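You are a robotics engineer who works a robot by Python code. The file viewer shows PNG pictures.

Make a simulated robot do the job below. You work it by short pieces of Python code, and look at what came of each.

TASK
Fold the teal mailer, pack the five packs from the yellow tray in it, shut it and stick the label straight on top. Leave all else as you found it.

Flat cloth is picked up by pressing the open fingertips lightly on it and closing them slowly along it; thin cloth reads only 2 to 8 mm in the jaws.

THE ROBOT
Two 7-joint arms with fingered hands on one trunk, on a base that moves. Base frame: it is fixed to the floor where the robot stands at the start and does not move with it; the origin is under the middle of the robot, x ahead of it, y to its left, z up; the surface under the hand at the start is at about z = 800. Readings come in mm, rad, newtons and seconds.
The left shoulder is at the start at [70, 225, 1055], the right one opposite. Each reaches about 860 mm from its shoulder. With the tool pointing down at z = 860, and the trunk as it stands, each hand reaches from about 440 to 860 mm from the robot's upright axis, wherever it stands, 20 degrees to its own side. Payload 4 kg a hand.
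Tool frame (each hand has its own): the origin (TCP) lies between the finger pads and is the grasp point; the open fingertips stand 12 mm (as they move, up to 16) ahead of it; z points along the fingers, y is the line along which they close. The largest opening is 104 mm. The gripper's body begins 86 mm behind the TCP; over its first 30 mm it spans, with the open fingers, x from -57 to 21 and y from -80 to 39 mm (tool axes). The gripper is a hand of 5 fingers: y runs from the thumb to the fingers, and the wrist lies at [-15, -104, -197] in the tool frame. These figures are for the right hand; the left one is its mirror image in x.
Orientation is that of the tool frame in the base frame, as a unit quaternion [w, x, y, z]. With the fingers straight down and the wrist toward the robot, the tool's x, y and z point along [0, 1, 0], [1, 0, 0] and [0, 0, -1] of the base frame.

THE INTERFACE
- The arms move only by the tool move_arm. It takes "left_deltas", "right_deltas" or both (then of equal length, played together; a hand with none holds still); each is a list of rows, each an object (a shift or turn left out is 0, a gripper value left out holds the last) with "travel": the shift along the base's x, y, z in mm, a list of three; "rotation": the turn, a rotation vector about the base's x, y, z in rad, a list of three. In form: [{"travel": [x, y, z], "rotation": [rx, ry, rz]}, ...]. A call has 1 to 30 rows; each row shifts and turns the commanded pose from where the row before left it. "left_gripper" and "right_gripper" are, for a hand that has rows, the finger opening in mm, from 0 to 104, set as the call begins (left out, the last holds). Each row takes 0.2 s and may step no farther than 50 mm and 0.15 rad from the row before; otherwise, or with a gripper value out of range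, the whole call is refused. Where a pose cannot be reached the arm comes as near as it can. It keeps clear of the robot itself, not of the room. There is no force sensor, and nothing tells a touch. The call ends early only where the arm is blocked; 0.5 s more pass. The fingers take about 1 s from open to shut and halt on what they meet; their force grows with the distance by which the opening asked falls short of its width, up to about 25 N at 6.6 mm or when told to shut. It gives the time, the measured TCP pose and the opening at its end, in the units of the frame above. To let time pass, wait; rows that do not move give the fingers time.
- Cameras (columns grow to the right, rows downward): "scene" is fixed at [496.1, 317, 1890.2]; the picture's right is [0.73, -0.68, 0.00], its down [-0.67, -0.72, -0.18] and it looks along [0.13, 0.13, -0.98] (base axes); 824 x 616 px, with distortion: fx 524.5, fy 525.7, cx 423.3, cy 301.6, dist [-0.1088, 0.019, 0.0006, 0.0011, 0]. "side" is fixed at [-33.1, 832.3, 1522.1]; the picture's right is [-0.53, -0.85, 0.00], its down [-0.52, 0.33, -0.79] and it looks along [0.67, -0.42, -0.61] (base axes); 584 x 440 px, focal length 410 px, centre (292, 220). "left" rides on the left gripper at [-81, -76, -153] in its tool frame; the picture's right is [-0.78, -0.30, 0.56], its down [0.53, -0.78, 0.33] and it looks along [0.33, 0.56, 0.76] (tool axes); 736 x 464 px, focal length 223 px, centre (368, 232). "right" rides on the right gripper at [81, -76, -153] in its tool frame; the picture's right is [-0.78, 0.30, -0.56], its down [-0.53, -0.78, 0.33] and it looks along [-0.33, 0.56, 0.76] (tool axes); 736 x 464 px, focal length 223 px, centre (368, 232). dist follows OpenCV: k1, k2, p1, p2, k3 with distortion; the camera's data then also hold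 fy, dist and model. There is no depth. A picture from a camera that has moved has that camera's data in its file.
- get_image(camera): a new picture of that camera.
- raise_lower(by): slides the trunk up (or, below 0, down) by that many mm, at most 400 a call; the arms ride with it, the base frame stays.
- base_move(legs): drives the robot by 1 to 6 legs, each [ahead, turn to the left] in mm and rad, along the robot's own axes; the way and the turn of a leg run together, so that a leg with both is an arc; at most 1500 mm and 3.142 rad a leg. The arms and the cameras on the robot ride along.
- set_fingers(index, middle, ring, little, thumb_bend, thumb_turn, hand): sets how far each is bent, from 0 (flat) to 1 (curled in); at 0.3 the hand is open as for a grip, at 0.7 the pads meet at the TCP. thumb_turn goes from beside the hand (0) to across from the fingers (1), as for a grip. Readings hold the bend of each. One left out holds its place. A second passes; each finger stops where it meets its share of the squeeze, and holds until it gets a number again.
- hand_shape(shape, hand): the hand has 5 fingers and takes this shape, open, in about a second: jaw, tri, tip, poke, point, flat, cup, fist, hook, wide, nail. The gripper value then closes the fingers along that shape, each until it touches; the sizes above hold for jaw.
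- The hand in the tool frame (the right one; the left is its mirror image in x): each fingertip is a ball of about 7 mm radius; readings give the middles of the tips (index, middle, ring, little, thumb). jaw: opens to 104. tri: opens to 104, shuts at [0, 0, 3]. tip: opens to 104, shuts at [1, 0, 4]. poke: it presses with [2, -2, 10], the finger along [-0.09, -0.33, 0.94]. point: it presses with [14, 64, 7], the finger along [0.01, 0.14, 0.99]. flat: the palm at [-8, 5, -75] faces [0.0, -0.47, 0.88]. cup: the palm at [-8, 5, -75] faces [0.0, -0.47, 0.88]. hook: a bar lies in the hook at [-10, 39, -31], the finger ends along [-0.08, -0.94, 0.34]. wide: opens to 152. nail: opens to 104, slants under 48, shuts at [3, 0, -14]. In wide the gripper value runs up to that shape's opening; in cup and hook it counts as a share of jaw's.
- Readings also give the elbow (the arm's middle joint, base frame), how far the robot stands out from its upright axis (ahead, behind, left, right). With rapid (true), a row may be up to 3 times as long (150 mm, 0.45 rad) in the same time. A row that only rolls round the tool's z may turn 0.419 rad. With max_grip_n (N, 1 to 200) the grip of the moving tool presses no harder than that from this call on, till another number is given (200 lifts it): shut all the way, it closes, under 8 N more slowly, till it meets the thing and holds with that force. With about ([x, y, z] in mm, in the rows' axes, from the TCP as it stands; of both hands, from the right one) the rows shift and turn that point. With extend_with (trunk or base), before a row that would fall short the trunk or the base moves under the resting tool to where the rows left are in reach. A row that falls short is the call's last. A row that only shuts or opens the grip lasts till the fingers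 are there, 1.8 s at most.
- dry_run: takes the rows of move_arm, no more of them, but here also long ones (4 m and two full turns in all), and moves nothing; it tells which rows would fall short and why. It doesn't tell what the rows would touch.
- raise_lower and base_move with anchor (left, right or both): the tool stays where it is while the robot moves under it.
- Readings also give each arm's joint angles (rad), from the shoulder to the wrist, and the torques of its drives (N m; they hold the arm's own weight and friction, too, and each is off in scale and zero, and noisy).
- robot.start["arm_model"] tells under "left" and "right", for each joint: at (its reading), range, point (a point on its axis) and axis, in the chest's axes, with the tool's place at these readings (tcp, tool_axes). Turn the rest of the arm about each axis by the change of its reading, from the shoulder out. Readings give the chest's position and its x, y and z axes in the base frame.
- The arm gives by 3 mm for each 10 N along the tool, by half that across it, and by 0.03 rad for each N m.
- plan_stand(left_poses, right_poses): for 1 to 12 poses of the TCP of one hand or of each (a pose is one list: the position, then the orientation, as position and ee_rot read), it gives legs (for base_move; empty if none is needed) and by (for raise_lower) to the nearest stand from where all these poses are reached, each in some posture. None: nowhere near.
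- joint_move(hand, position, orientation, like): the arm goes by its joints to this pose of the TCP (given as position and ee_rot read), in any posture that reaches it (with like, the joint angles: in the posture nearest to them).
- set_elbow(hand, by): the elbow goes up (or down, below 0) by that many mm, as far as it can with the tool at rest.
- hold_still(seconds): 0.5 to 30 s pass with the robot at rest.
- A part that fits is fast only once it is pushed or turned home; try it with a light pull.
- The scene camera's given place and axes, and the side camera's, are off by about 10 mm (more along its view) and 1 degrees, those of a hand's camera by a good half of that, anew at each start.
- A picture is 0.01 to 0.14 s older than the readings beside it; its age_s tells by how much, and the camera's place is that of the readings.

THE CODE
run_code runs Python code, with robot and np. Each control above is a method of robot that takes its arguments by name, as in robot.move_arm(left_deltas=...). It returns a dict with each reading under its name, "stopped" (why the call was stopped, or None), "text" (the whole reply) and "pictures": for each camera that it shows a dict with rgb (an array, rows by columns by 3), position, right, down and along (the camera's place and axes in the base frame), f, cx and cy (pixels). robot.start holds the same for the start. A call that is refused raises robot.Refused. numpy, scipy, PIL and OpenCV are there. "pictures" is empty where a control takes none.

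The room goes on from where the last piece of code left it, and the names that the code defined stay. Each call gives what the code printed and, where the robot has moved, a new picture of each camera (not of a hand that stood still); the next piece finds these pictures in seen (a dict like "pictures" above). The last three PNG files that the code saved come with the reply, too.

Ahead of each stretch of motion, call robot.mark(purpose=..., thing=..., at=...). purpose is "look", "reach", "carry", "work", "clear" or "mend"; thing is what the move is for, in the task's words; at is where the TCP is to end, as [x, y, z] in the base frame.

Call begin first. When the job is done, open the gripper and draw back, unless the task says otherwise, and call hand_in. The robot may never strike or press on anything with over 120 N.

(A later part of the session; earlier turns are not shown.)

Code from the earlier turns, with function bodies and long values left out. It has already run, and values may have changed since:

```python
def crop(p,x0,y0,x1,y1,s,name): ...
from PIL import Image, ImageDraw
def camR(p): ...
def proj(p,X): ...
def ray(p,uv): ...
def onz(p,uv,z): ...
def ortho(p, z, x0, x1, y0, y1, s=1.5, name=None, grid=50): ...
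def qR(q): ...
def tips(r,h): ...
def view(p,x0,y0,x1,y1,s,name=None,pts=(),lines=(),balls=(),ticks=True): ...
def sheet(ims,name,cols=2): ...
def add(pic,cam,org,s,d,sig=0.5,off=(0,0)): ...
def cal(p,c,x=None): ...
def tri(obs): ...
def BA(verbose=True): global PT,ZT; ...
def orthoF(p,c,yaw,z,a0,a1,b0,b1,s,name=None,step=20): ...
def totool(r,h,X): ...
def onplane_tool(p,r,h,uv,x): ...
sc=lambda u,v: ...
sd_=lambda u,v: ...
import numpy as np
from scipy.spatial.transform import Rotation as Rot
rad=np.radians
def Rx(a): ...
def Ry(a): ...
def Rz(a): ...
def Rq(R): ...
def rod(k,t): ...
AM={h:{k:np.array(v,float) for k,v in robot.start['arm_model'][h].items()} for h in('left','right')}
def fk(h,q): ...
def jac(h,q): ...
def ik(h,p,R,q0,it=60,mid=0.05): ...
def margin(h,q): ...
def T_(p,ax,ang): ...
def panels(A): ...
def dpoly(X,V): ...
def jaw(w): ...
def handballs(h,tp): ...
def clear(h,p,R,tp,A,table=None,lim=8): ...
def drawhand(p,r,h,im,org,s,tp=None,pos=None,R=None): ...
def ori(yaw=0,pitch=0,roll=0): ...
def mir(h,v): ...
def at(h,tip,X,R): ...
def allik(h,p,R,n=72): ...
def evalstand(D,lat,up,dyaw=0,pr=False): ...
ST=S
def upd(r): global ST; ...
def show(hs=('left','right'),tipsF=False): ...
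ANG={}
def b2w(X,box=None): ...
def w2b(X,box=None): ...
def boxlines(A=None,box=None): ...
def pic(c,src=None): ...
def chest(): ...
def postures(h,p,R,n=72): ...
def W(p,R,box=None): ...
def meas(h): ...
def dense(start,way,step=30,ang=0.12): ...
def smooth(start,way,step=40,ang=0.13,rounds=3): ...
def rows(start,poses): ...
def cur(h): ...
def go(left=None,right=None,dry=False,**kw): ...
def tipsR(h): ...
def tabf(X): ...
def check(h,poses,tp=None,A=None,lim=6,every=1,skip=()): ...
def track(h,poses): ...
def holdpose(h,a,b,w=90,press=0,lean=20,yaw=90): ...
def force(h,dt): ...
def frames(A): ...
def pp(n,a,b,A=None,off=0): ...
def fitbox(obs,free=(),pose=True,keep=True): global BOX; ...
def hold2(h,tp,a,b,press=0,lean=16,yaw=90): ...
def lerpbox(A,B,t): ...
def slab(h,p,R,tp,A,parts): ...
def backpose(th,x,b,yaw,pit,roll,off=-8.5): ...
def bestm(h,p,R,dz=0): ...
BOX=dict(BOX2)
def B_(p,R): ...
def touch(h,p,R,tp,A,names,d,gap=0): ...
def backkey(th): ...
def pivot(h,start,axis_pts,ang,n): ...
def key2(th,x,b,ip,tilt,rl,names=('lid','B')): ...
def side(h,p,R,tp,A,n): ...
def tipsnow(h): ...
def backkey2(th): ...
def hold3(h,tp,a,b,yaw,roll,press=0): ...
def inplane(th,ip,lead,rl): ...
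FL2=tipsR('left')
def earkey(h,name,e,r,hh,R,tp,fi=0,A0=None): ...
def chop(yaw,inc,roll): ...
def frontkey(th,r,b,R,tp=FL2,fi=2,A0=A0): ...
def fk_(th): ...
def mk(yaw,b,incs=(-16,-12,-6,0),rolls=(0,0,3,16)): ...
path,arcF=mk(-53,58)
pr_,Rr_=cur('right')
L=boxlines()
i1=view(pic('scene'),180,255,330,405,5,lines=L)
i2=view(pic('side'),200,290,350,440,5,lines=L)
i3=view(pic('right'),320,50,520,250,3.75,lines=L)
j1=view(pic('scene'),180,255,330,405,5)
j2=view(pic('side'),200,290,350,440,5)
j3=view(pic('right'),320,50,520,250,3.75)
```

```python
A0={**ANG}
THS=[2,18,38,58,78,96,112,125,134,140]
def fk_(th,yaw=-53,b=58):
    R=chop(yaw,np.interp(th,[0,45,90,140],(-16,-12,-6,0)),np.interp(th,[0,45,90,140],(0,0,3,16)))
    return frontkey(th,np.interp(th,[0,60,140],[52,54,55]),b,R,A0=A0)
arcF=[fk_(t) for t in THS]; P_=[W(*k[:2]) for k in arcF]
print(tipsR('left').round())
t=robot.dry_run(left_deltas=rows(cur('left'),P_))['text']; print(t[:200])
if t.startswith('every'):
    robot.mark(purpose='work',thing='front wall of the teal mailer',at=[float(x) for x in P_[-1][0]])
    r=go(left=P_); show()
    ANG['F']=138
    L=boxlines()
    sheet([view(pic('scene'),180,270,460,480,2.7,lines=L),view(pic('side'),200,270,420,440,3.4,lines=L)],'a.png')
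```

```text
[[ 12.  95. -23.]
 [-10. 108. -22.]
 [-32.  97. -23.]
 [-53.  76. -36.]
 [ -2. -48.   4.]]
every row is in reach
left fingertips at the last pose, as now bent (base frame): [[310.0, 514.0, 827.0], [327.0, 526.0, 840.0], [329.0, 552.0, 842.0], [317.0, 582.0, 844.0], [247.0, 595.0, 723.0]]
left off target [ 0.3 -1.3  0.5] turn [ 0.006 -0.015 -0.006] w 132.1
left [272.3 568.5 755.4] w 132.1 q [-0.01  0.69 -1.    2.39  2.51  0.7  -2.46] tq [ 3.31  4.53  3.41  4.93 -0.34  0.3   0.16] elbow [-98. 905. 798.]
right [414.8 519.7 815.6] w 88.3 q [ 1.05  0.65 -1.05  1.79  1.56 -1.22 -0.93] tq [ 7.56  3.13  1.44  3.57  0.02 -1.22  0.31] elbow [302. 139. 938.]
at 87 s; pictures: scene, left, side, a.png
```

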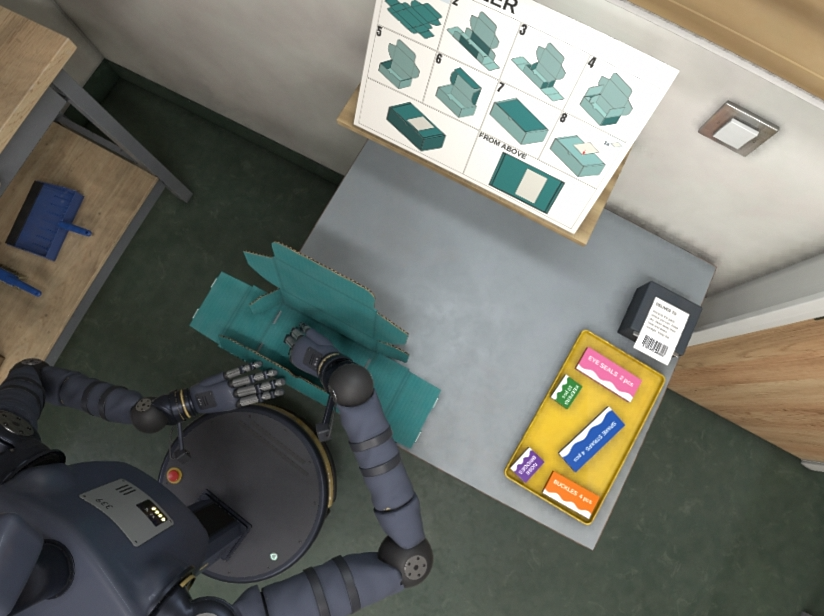

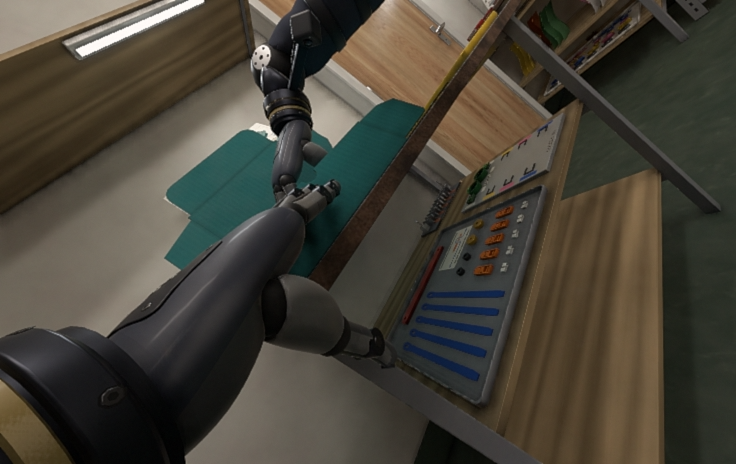

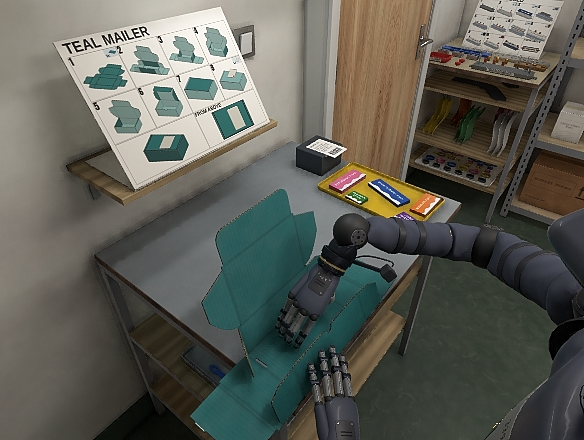

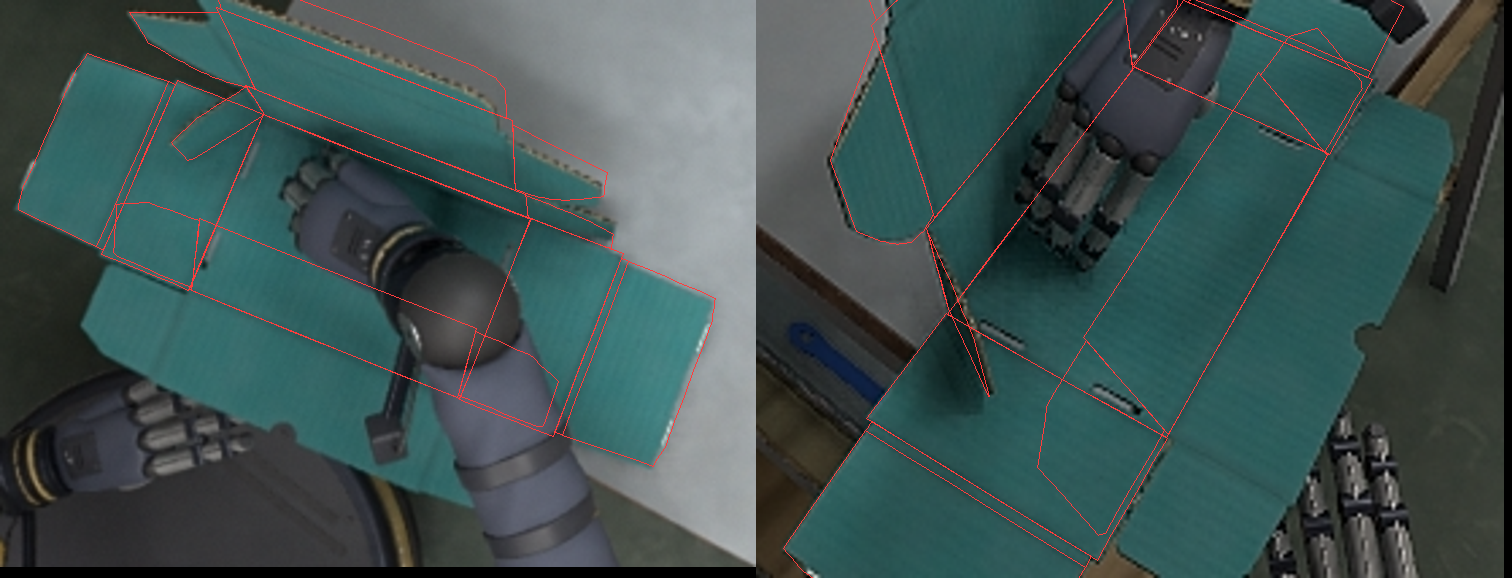

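```python
PR=cal(robot.get_image(camera='right')['pictures']['right'],'right')
view(pic('scene'),180,230,460,460,5,'a.png'); view(pic('side'),180,180,420,440,5,'b.png'); view(PR,0,0,736,464,2,'c.png')
```

```text
at 87 s; pictures: a.png, b.png, c.png
```

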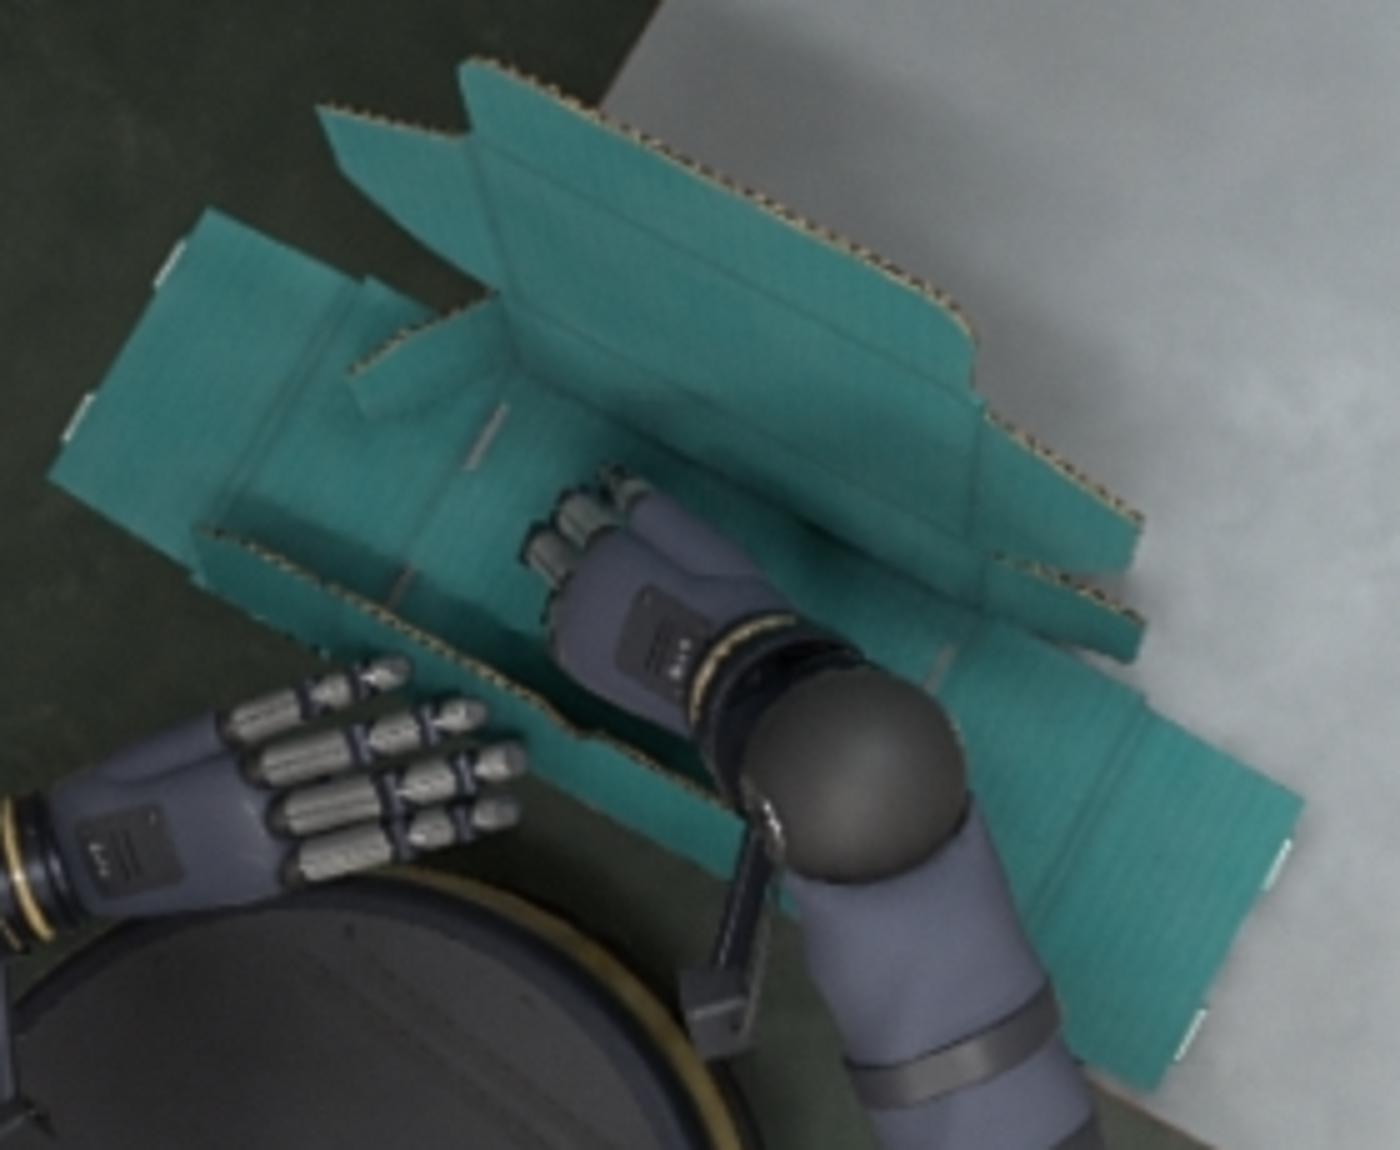

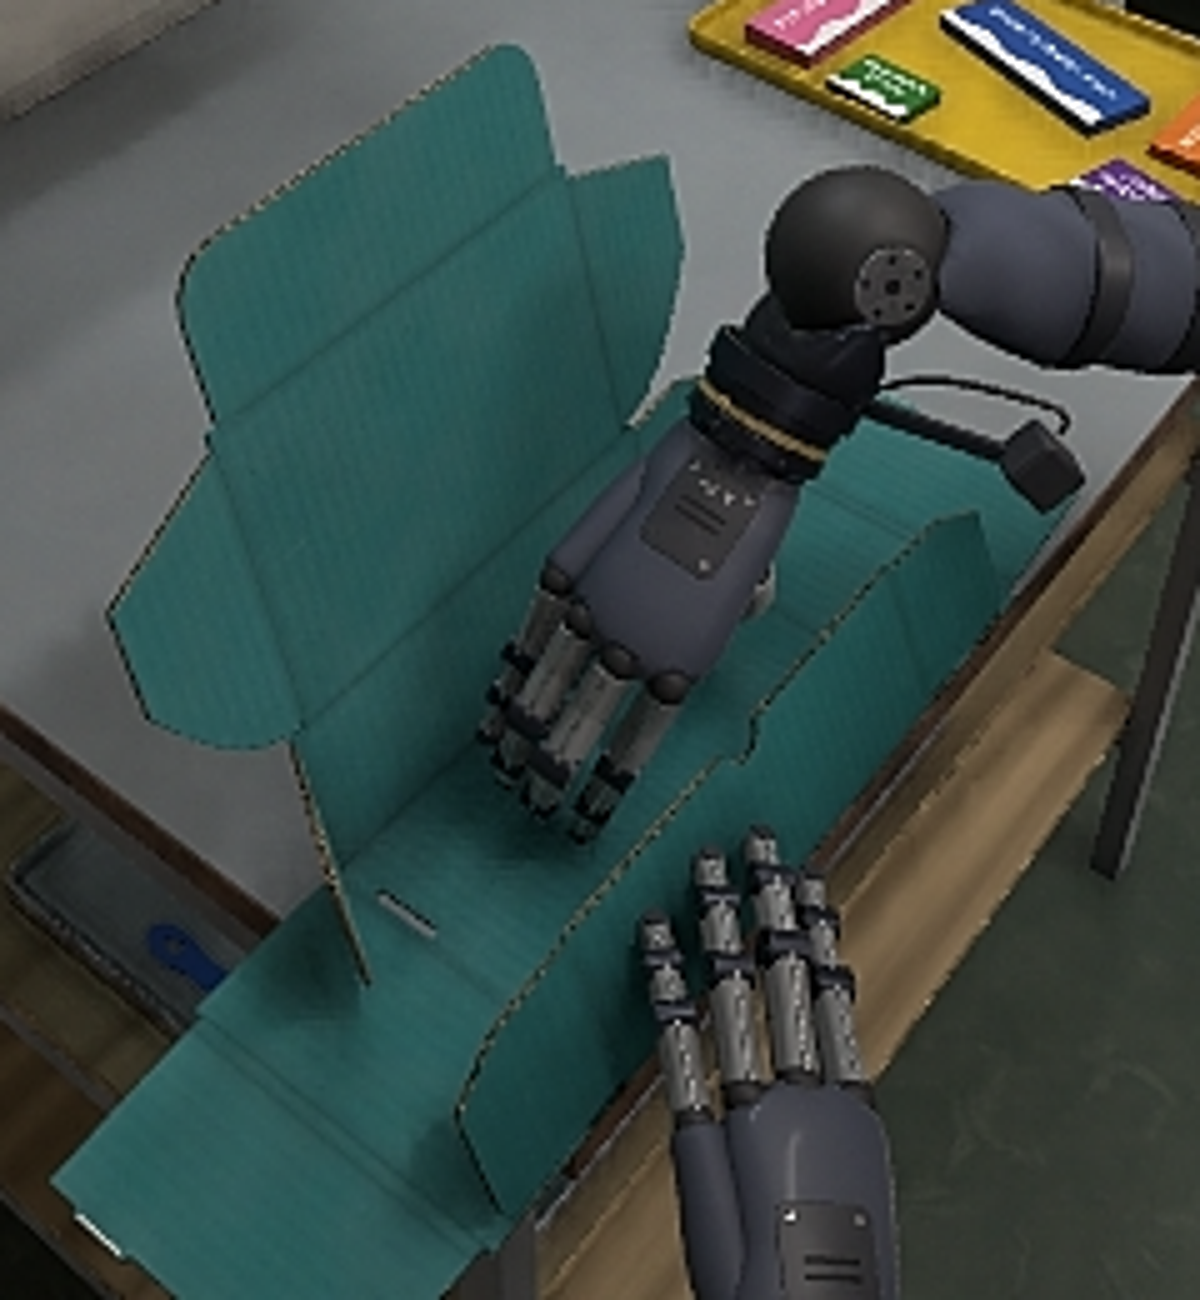

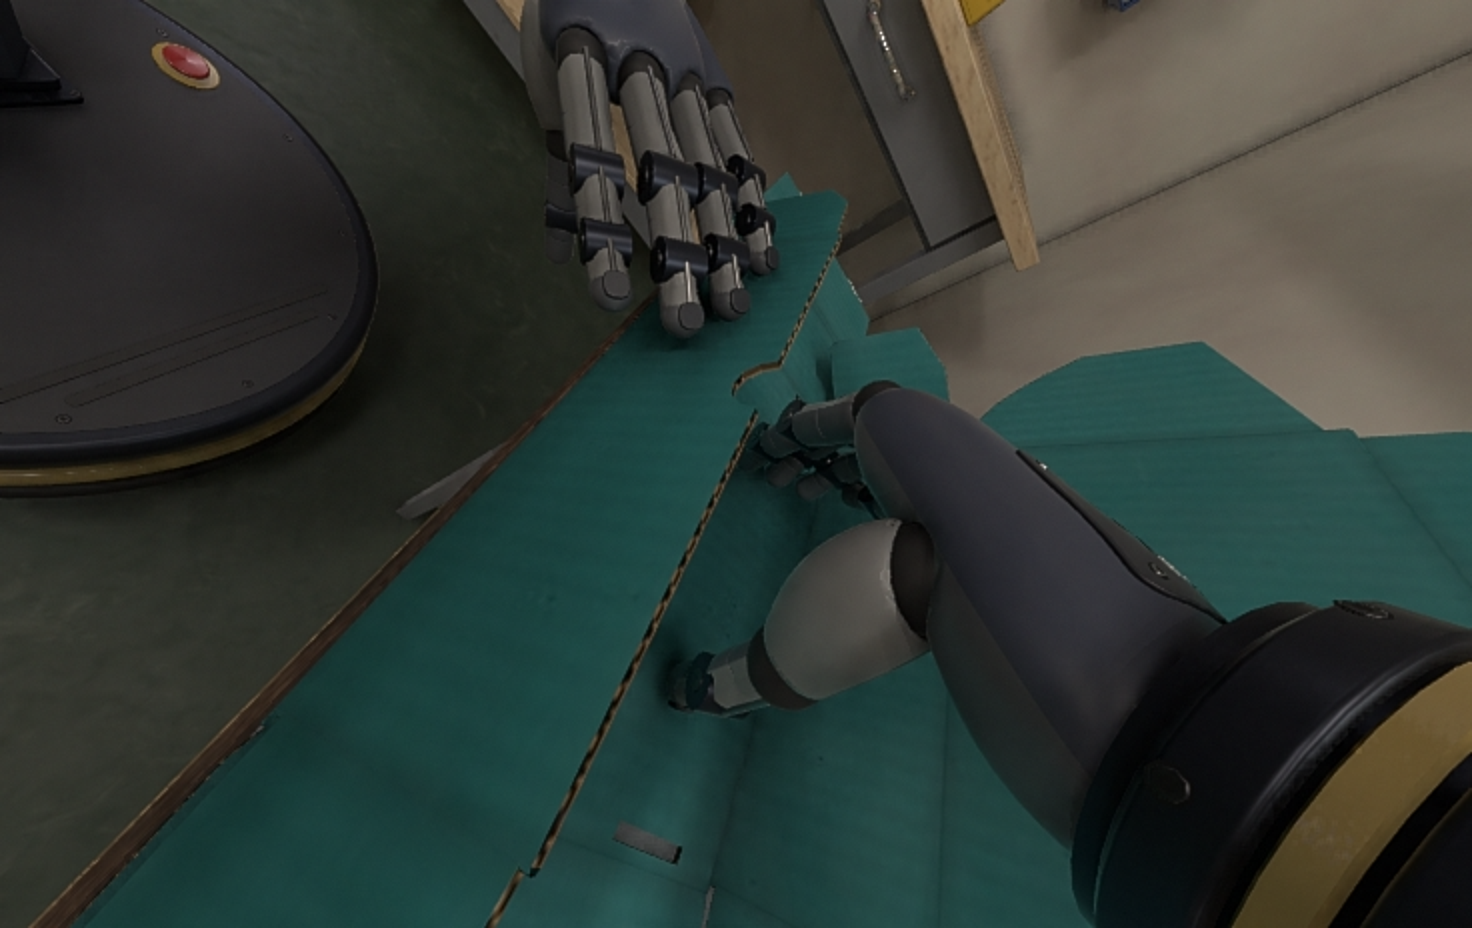

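```python
fitbox([(pic('scene'),(180,230),5,[('eBL',126,177.5,350,373),('iL',69,264,209,208),('iL',-66,264,48,478),('oL',-72.5,187,191,577),('dL',255,166.5,316,105),('oL',72.5,187,367,276),('iR',69,-264,1306,801),('iR',-66,-264,1158,1093),('oR',72.5,-187,1147,695),('eFL',-126,177.5,197,527),('dR',255,-166.5,1143,520)]),
        (pic('side'),(180,180),5,[('iL',69,264,52,1182),('dL',255,166.5,108,615),('oL',72.5,187,197,1012),('eFL',-126,177.5,459,1112),('eFR',-126,-177.5,977,513),('dR',255,-166.5,667,156)]),
        (PR,(0,0),2,[('F',-144.5,-110,535,873),('iL',-66,264,786,174)])],free=('B','eBL','dL','lid','F','eFL','eFR','dR'))
for h in('left','right'): print(h,w2b(tips(ST,h)).round().tolist(), clear(h,*B_(*meas(h)),tipsR(h),ANG,tabf,8))
```

```text
fit [395.9 527.1 799.8] 20.04 table p,q [ 72.8 140.3] {'B': 74.6, 'eBL': 55.2, 'dL': -4.3, 'lid': 8.0, 'F': 118.9, 'eFL': -3.7, 'eFR': -5.7, 'dR': -9.9} res [0.1 1.8 1.1 1.1 0.9 0.9 2.2 0.3 0.4 0.4 0.5 1.5 0.4 0.3 1.3 0.2 0.7 0.4
 2.8]
left [[-87.0, 16.0, 28.0], [-68.0, 22.0, 41.0], [-59.0, 42.0, 45.0], [-58.0, 77.0, 47.0], [-117.0, 114.0, -77.0]] [(1.4, 'f3', 'F'), (1.9, 'f2', 'F'), (7.4, 'f1', 'F')]
right [[4.0, 35.0, 11.0], [21.0, 38.0, 15.0], [36.0, 41.0, 23.0], [48.0, 40.0, 43.0], [22.0, -63.0, 12.0]] [(2.3, 'f0', 'floor'), (2.5, 'th', 'floor'), (4.3, 'f0', 'TABLE'), (4.5, 'th', 'TABLE'), (5.8, 'f1', 'floor'), (7.8, 'f1', 'TABLE')]
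at 87 s; pictures: none, as the robot has not moved
```

```python
print(AM['left']['range'].round(2).tolist())
for th in(125,130,135,138,141):
    print(th,[c for c in clear('right',*B_(*meas('right')),tipsR('right'),{**ANG,'F':th},None,15) if c[2][-1] in 'F' or 'eF' in c[2]])
pL,RL=B_(*meas('left')); tpL=tipsR('left')
for d in([4,0,-6],[7,0,-11],[9,0,-14],[11,0,-16]):
    p=pL+d
    best=[th for th in np.arange(110,160,.5) if min([c[0] for c in clear('left',p,RL,tpL,{**ANG,'F':th,'eFL':0},None,30) if c[2] in('F','eFL')])>1.5][0]
    print(d,best,clear('left',p,RL,tpL,{**ANG,'F':best,'eFL':0},tabf,12))
print('cmd-meas',(cur('left')[0]-meas('left')[0])@Rz(BOX['yaw']))
# pinch hold on the front wall by the right hand: reach
for b in(-20,-60):
  for roll in(0,15,30,45):
    for sg in(1,):
        R=ori(0,0,roll*sg); p=np.array([-72,b,38.]); pw,Rw=W(p,R)
        ps_=postures('right',pw,Rw); 
        if ps_:
            m,q,e=max([x for x in ps_ if x[1][5]<0] or ps_,key=lambda x:x[0]); print(b,roll,'wrist',(p+R@[-15,-104,-197]).round(),round(m,2),q.round(2),e.round())
        else: print(b,roll,'none')
```

```text
[[-1.15, 2.97], [-0.4, 2.57], [-2.57, 2.57], [0.03, 2.51], [-2.86, 2.86], [-2.01, 2.01], [-3.0, 3.0]]
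125 [(10.1, 'f0', 'F')]
130 [(6.5, 'f0', 'F')]
135 [(3.2, 'f0', 'F')]
138 [(1.2, 'f0', 'F')]
141 [(-0.1, 'f0', 'F'), (14.5, 'th', 'F')]
[4, 0, -6] 128.0 [(1.8, 'f3', 'F'), (2.0, 'f2', 'F'), (6.2, 'f1', 'F')]
[7, 0, -11] 136.0 [(1.8, 'f2', 'F'), (2.0, 'f3', 'F'), (4.9, 'f1', 'F'), (9.1, 'f0', 'F'), (9.9, 'f0', 'floor'), (11.5, 'f0', 'TABLE')]
[9, 0, -14] 141.5 [(1.8, 'f2', 'F'), (2.1, 'f3', 'F'), (3.9, 'f1', 'F'), (5.9, 'f0', 'F'), (6.3, 'f0', 'floor'), (7.9, 'f0', 'TABLE')]
[11, 0, -16] 146.0 [(1.8, 'f2', 'F'), (2.3, 'f3', 'F'), (3.2, 'f1', 'F'), (3.4, 'f0', 'F'), (3.7, 'f0', 'floor'), (5.4, 'f0', 'TABLE')]
cmd-meas [ 0.19521238  1.30934439 -0.54755762]
-20 0 wrist [-176.  -35.  235.] 0.21 [ 2.23  0.39 -2.34  2.39  0.91 -0.99  2.07] [ 300.  210. 1243.]
-20 15 wrist [-176.  -85.  224.] 0.17 [ 2.11  0.68 -2.31  2.43  0.73 -0.87  2.05] [ 299.  125. 1187.]
-20 30 wrist [-176. -131.  201.] 0.18 [ 1.99  0.91 -2.31  2.42  0.55 -0.66  2.08] [ 278.   65. 1139.]
-20 45 wrist [-176. -170.  167.] 0.23 [ 0.1   0.03  0.05  2.37  0.76 -1.7   0.5 ] [ 82. 269. 737.]
-60 0 wrist [-176.  -75.  235.] 0.17 [ 2.19  0.6  -2.35  2.43  0.87 -1.02  1.9 ] [ 296.  146. 1214.]
-60 15 wrist [-176. -125.  224.] 0.17 [-0.92  2.36  0.66  2.43  0.7  -0.75  1.98] [ 273.   91. 1199.]
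-60 30 wrist [-176. -171.  201.] 0.2 [-0.81  2.34  0.39  2.4   0.19 -0.42  2.5 ] [ 256.   81. 1213.]
-60 45 wrist [-176. -210.  167.] 0.27 [ 0.11  0.1   0.17  2.33  0.89 -1.72  0.47] [ 91. 245. 740.]
at 87 s; pictures: none, as the robot has not moved
```

```python
pc,Rc_=cur('left'); Rb=Rz(BOX['yaw'])
P_=[(pc+Rb@np.array(d,float),Rc_) for d in([2.5,0,-4.5],[5.5,0,-9],[8.5,0,-14])]
robot.mark(purpose='work',thing='front wall of the teal mailer',at=[float(x) for x in P_[-1][0]])
r=go(left=P_); show()
def fresh(c): return cal(robot.get_image(camera=c)['pictures'][c],c)
ANG['F']=138; L=boxlines()
PS_,PD_,PR=fresh('scene'),fresh('side'),fresh('right')
view(PS_,180,230,460,460,5,'a.png',lines=L); view(PD_,180,180,420,440,5,'b.png',lines=L); view(PR,0,0,736,464,2,'c.png',lines=L)
```

```text
left off target [ 0.1 -0.1  5.1] turn [ 0.004 -0.016 -0.005] w 131.6
left [280.1 572.6 746. ] w 131.6 q [-0.03  0.68 -0.97  2.34  2.5   0.65 -2.44] tq [2.13 4.38 2.66 3.6  0.1  0.49 0.03] elbow [-97. 903. 798.]
right [414.5 519.7 814.1] w 86.4 q [ 1.05  0.65 -1.06  1.79  1.56 -1.22 -0.93] tq [ 7.88  3.52  2.37  3.45 -0.06 -0.88  0.25] elbow [305. 134. 938.]
at 88 s; pictures: scene, left, side, a.png, b.png, c.png
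```

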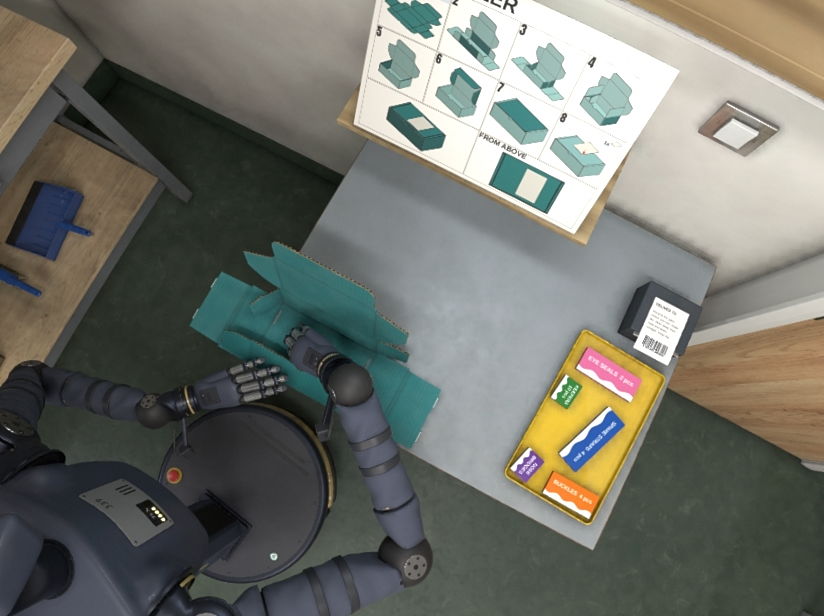

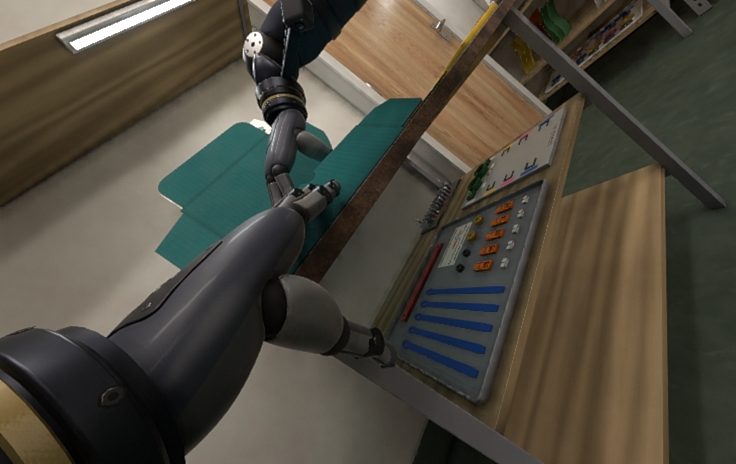

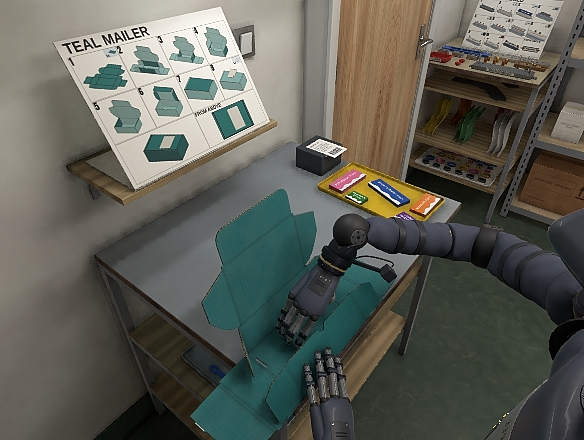

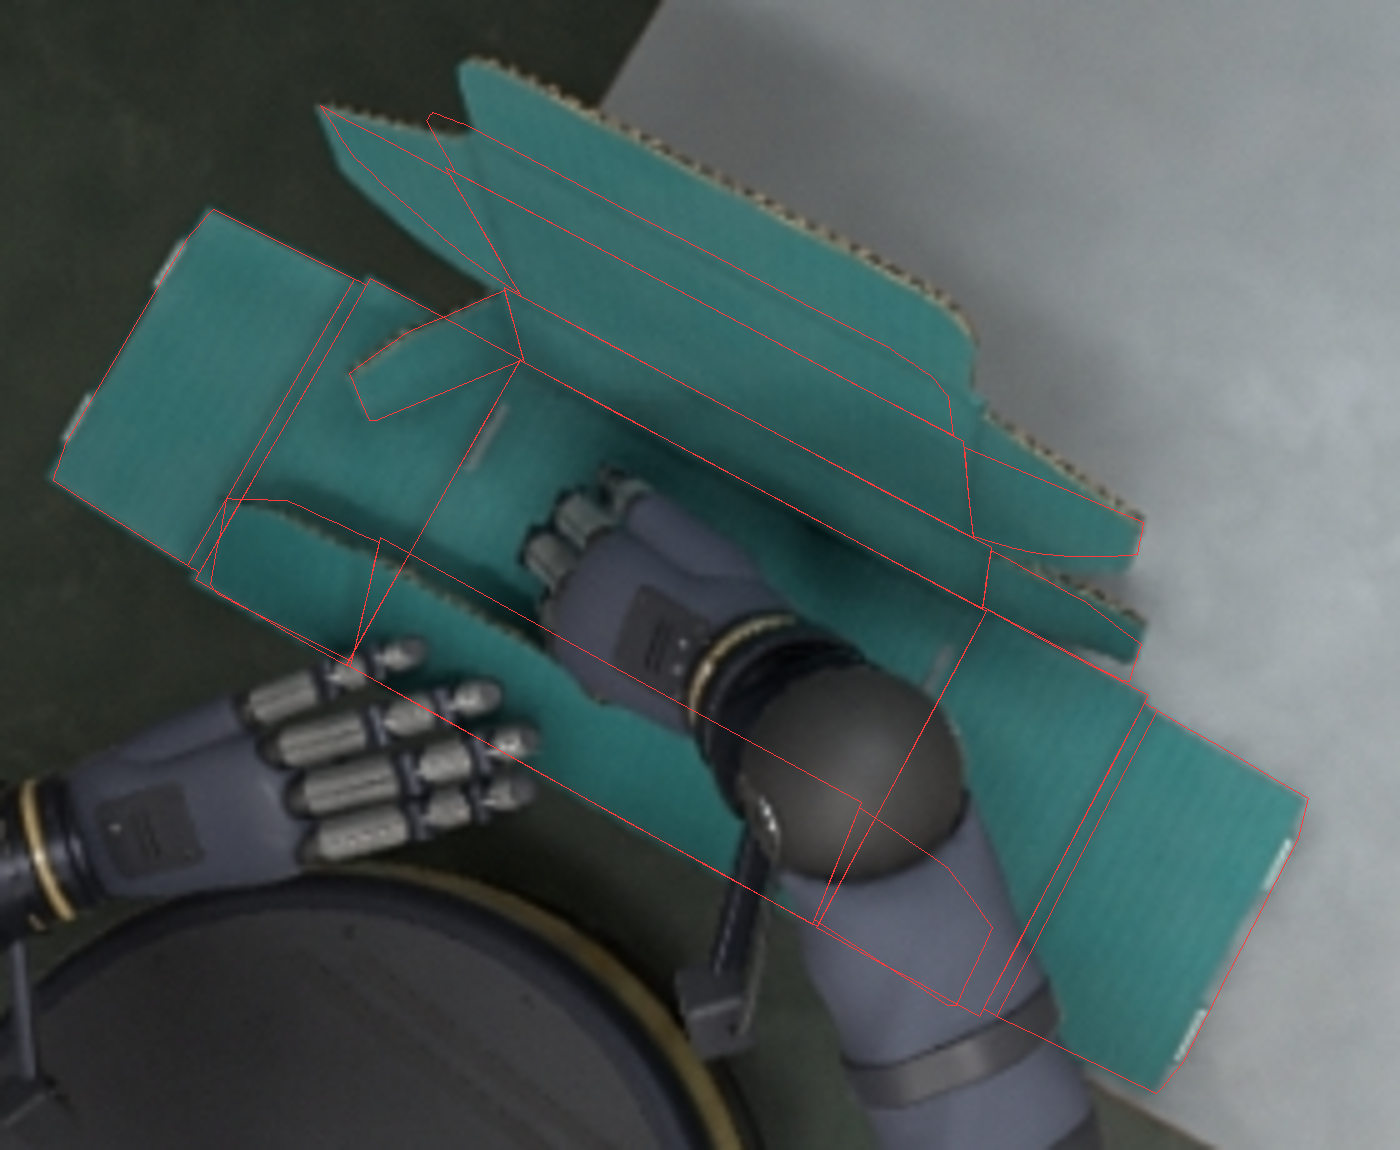

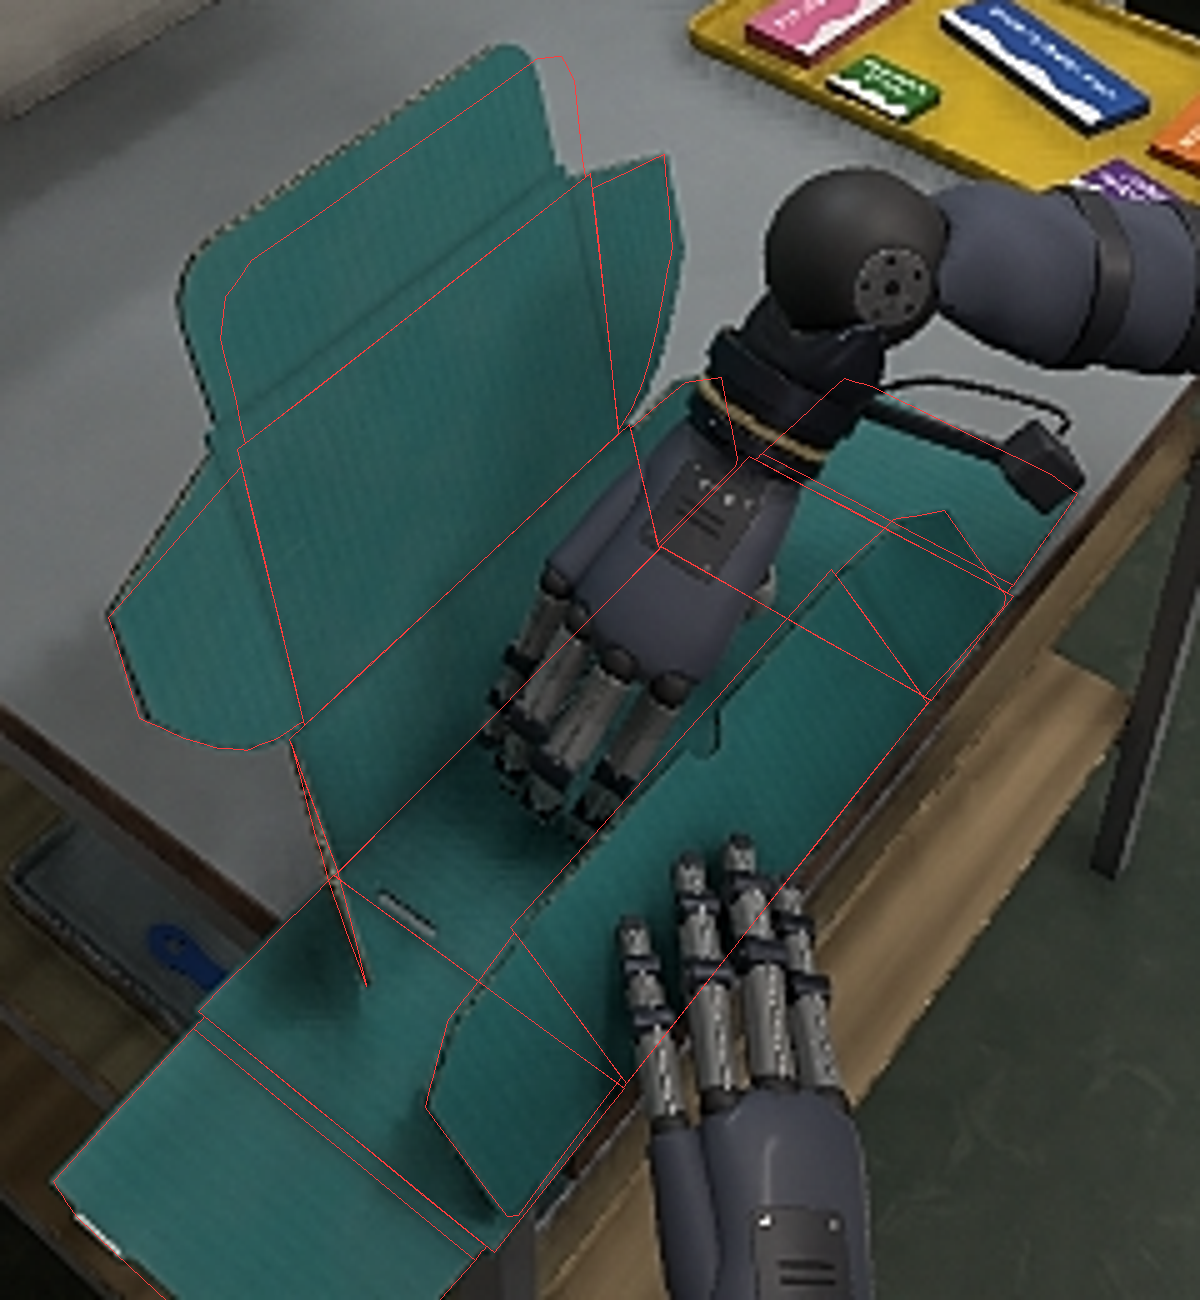

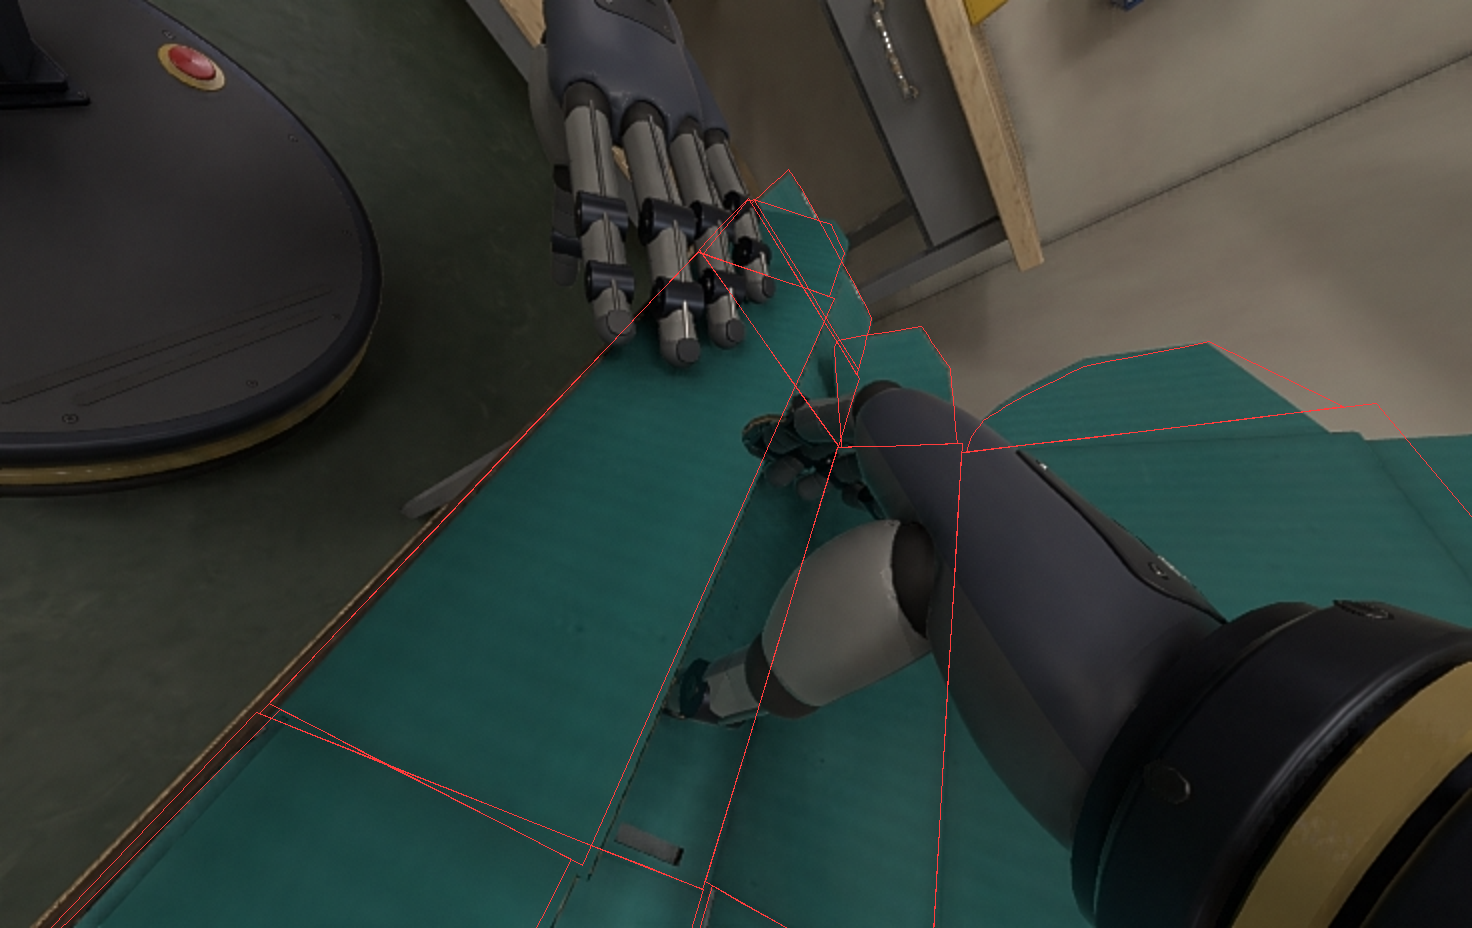

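```python
ANG.update(B=78.5,lid=-1,dL=10,dR=0,eFL=0,eFR=0,eBR=-5)
A0={**ANG,'F':72}
def marg(h,p,R,dx=0,dz=0,neg=True):
    c,Rc=chest(); c=c+Rc@[dx,0,0]+[0,0,dz]; o=[]
    for m,q,e in allik(h,Rc.T@(p-c),Rc.T@R,48):
        if neg and q[5]>0.0: continue
        e=Rc.T@(Rc@e)  # chest frame
        if abs(e[1])<230 and e[0]<120: continue
        o.append((min(m,2.51-q[3]),q,e))
    return max(o,key=lambda x:x[0]) if o else (-1,None,None)
for yaw in(-45,-60,-75):
  for inc in(5,20,33):
    for roll in(10,30,50):
        R=chop(yaw,inc,roll); out=[]; ms=[]
        for e,fi,r_,hh in((0,2,48,45),(45,1,50,40),(80,0,52,32),(108,0,52,30)):
            p,R,A=earkey('left','eFL',e,r_,hh,R,FL2,fi,A0)
            c=[x for x in clear('left',p,R,FL2,A,tabf,6) if x[2]!='eFL']; out+=[(e,)+x for x in c[:1]]
            ms.append(round(marg('left',*W(p,R))[0],2))
        print(yaw,inc,roll,ms,out)
```

```text
-45 5 10 [np.float64(-0.08), np.float64(-0.02), np.float64(0.04), np.float64(0.05)] []
-45 5 30 [np.float64(-0.06), np.float64(-0.03), np.float64(0.01), np.float64(0.03)] [(80, 5.8, 'th', 'iL'), (108, 3.5, 'th', 'iL')]
-45 5 50 [np.float64(-0.04), np.float64(-0.03), np.float64(-0.01), np.float64(0.01)] [(80, -8.7, 'th', 'iL'), (108, -8.1, 'th', 'iL')]
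-45 20 10 [-1, -1, np.float64(-0.07), np.float64(-0.05)] []
-45 20 30 [-1, -1, -1, np.float64(-0.07)] [(80, -1.2, 'th', 'iL'), (108, -4.0, 'th', 'iL')]
-45 20 50 [-1, -1, -1, np.float64(-0.08)] []
-45 33 10 [-1, -1, np.float64(-0.08), np.float64(-0.05)] []
-45 33 30 [-1, -1, np.float64(-0.09), np.float64(-0.06)] []
-45 33 50 [-1, -1, -1, np.float64(-0.06)] []
-60 5 10 [np.float64(0.02), np.float64(0.12), np.float64(0.19), np.float64(0.2)] [(80, -0.8, 'th', 'iL'), (108, -4.2, 'th', 'iL')]
-60 5 30 [np.float64(0.04), np.float64(0.12), np.float64(0.17), np.float64(0.17)] [(80, -9.2, 'th', 'iL'), (108, -10.1, 'th', 'iL')]
-60 5 50 [np.float64(0.06), np.float64(0.11), np.float64(0.14), np.float64(0.14)] [(80, -6.3, 'th', 'iL'), (108, -8.2, 'th', 'iL')]
-60 20 10 [-1, np.float64(-0.02), np.float64(0.09), np.float64(0.1)] [(80, -1.5, 'th', 'iL'), (108, -3.9, 'th', 'iL')]
-60 20 30 [-1, np.float64(-0.02), np.float64(0.07), np.float64(0.08)] [(80, -4.1, 'th', 'iL'), (108, -5.6, 'th', 'iL')]
-60 20 50 [-1, np.float64(-0.03), np.float64(0.04), np.float64(0.05)] []
-60 33 10 [-1, np.float64(-0.07), np.float64(0.07), np.float64(0.08)] [(80, 2.1, 'th', 'iL'), (108, -2.1, 'th', 'iL')]
-60 33 30 [-1, np.float64(-0.07), np.float64(0.05), np.float64(0.07)] []
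-60 33 50 [-1, np.float64(-0.09), np.float64(0.03), np.float64(0.06)] []
-75 5 10 [np.float64(0.17), np.float64(0.32), np.float64(0.4), np.float64(0.4)] [(80, -13.1, 'th', 'iL'), (108, -13.9, 'th', 'iL')]
-75 5 30 [np.float64(0.19), np.float64(0.31), np.float64(0.37), np.float64(0.37)] [(80, -9.5, 'th', 'iL'), (108, -10.1, 'th', 'iL')]
-75 5 50 [np.float64(0.22), np.float64(0.3), np.float64(0.34), np.float64(0.34)] [(80, -8.7, 'th', 'iL'), (108, -8.6, 'th', 'iL')]
-75 20 10 [np.float64(0.02), np.float64(0.18), np.float64(0.29), np.float64(0.3)] [(80, -5.8, 'th', 'iL'), (108, -6.5, 'th', 'iL')]
-75 20 30 [np.float64(0.01), np.float64(0.18), np.float64(0.27), np.float64(0.27)] [(80, -1.3, 'th', 'iL'), (108, -5.6, 'th', 'iL')]
-75 20 50 [np.float64(0.04), np.float64(0.17), np.float64(0.24), np.float64(0.25)] []
-75 33 10 [-1, np.float64(0.12), np.float64(0.25), np.float64(0.27)] [(80, 5.1, 'th', 'iL'), (108, -4.3, 'th', 'iL')]
-75 33 30 [-1, np.float64(0.11), np.float64(0.23), np.float64(0.25)] []
-75 33 50 [np.float64(-0.03), np.float64(0.1), np.float64(0.2), np.float64(0.23)] []
at 88 s; pictures: none, as the robot has not moved
```

```python
from scipy.optimize import minimize
def chain(x):
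    P=[np.array([112,1.])]; t=0
    for l,a in zip((75,6,73),x): t+=rad(a); P.append(P[-1]+l*np.array([np.cos(t),np.sin(t)]))
    return np.array(P)
def segd(C,P):
    d=np.full(len(C),1e9)
    for p,q in zip(P[:-1],P[1:]):
        e=q-p; t=np.clip((C-p)@e/(e@e),0,1); d=np.minimum(d,np.linalg.norm(C-p-t[:,None]*e,axis=1))
    return d
def circ(h,p,R,tp):
    N,X,r=handballs(h,tp); X=p+X@R.T; k=(np.abs(X[:,0])<72+r*.5); s=1 if h=='left' else -1
    return N[k],X[k][:,1:]*[s,1],r[k]
def roll2d(h,poses,tps,x0=(0,0,0),sub=6,ear=54):
    x=np.array(x0,float); mx=x.copy(); out=[]; prev=poses[0]; tprev=tps[0]
    for (p,R),tp in zip(poses,tps):
        n=max(1,int(np.linalg.norm(p-prev[0])/2.5+np.linalg.norm(Rot.from_matrix(R@prev[1].T).as_rotvec())*30+np.abs(tp-tprev).max()/2.5))
        for k in range(1,n+1):
            t=k/n; pk=prev[0]+(p-prev[0])*t; Rk=Rot.from_rotvec(Rot.from_matrix(R@prev[1].T).as_rotvec()*t).as_matrix()@prev[1]
            N,C,r=circ(h,pk,Rk,tprev+(tp-tprev)*t); near=segd(C,chain(x))-r<25
            def E(y):
                e=np.where(y>mx,.25*y**2,.5*(y-mx/2)**2+mx**2/8).sum()+ear*.5*np.logaddexp(0,(y[0]-30)/4)*4
                return e/100
            cons=[dict(type='ineq',fun=lambda y:segd(C[near],chain(y))-r[near]-1)] if near.any() else []
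            s=minimize(E,x,method='SLSQP',constraints=cons,bounds=[(max(-15,x[0]-7),min(91,x[0]+7)),(max(-15,x[1]-7),min(112,x[1]+7)),(max(-15,x[2]-7),min(112,x[2]+7))],options=dict(maxiter=40))
            x=s.x; mx=np.maximum(mx,x)
        d=segd(C,chain(x))-r-1; out.append((x.copy(),sorted(set(N[d<.5].tolist())),d.min())); prev=(p,R); tprev=tp
    return out
def draw2d(h,poses,tps,res,name,edge=140,cols=5):
    ims=[]
    for (p,R),tp,(x,_,_) in zip(poses,tps,res):
        im=Image.new('RGB',(300,300),'white'); d=ImageDraw.Draw(im); f=lambda q:(q[0]-10,190-q[1])
        d.rectangle([f((0,0)),f((edge,-30))],fill='gray'); N,C,r=circ(h,p,R,tp)
        for c,rr in zip(C,r): u,v=f(c); d.ellipse([u-rr,v-rr,u+rr,v+rr],outline='blue')
        d.line([f((0,1))]+[f(q) for q in chain(x)],fill='red',width=2); d.text((4,4),str(x.round()),fill='black'); ims.append(im)
    sheet(ims,name,cols)
def sidekey(h,tb,th,psi,w,a=-12,yaw=90):
    s=1 if h=='left' else -1; R=ori(-yaw*s,90+psi); return at(h,jaw(w)[4],(a,tb*s,th),R)
WL=52
SK=[(200,-95,12),(196,-62,10),(186,-32,6),(171,-6,0),(153,16,-8),(137,30,-18),(125,38,-30),(120.5,41,-42),(120.5,41,-56),(120.5,41,-70),(120.5,40,-82),(120.5,38,-90)]
PS2=[sidekey('left',*k,WL) for k in SK]; TP2=[jaw(WL)]*len(PS2)
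for w in(30,14,6): PS2.append(sidekey('left',120.5,36,-90,w)); TP2.append(jaw(w))
res=roll2d('left',PS2,TP2)
for r_ in res: print(r_[0].round(),r_[1],round(r_[2],1))
draw2d('left',PS2,TP2,res,'a.png')
```

```text
[0. 0. 0.] [] 5.8
[9. 4. 4.] ['f1'] -0.0
[27.  6.  4.] ['f0', 'f1'] 0.0
[51.  8.  3.] ['f0', 'f1'] 0.0
[73. 14.  5.] ['f0', 'f1'] 0.0
[83. 36. 24.] ['f0', 'f1'] -0.0
[82. 45. 39.] ['f0', 'f1', 'th'] -0.0
[89. 47. 41.] ['f0', 'f1', 'th'] -0.0
[89. 54. 50.] ['f0', 'f1', 'th'] -0.0
[89. 61. 57.] ['f0', 'f1', 'th'] -0.0
[89. 65. 63.] ['f0', 'f1', 'th'] -0.0
[91. 69. 66.] ['f0', 'f1', 'th'] -0.1
[89. 78. 75.] ['f0', 'f1', 'th'] -0.0
[89. 86. 85.] ['f0', 'f1', 'th'] 0.0
[89. 91. 91.] ['f0', 'f1', 'th'] 0.0
at 88 s; pictures: a.png
```

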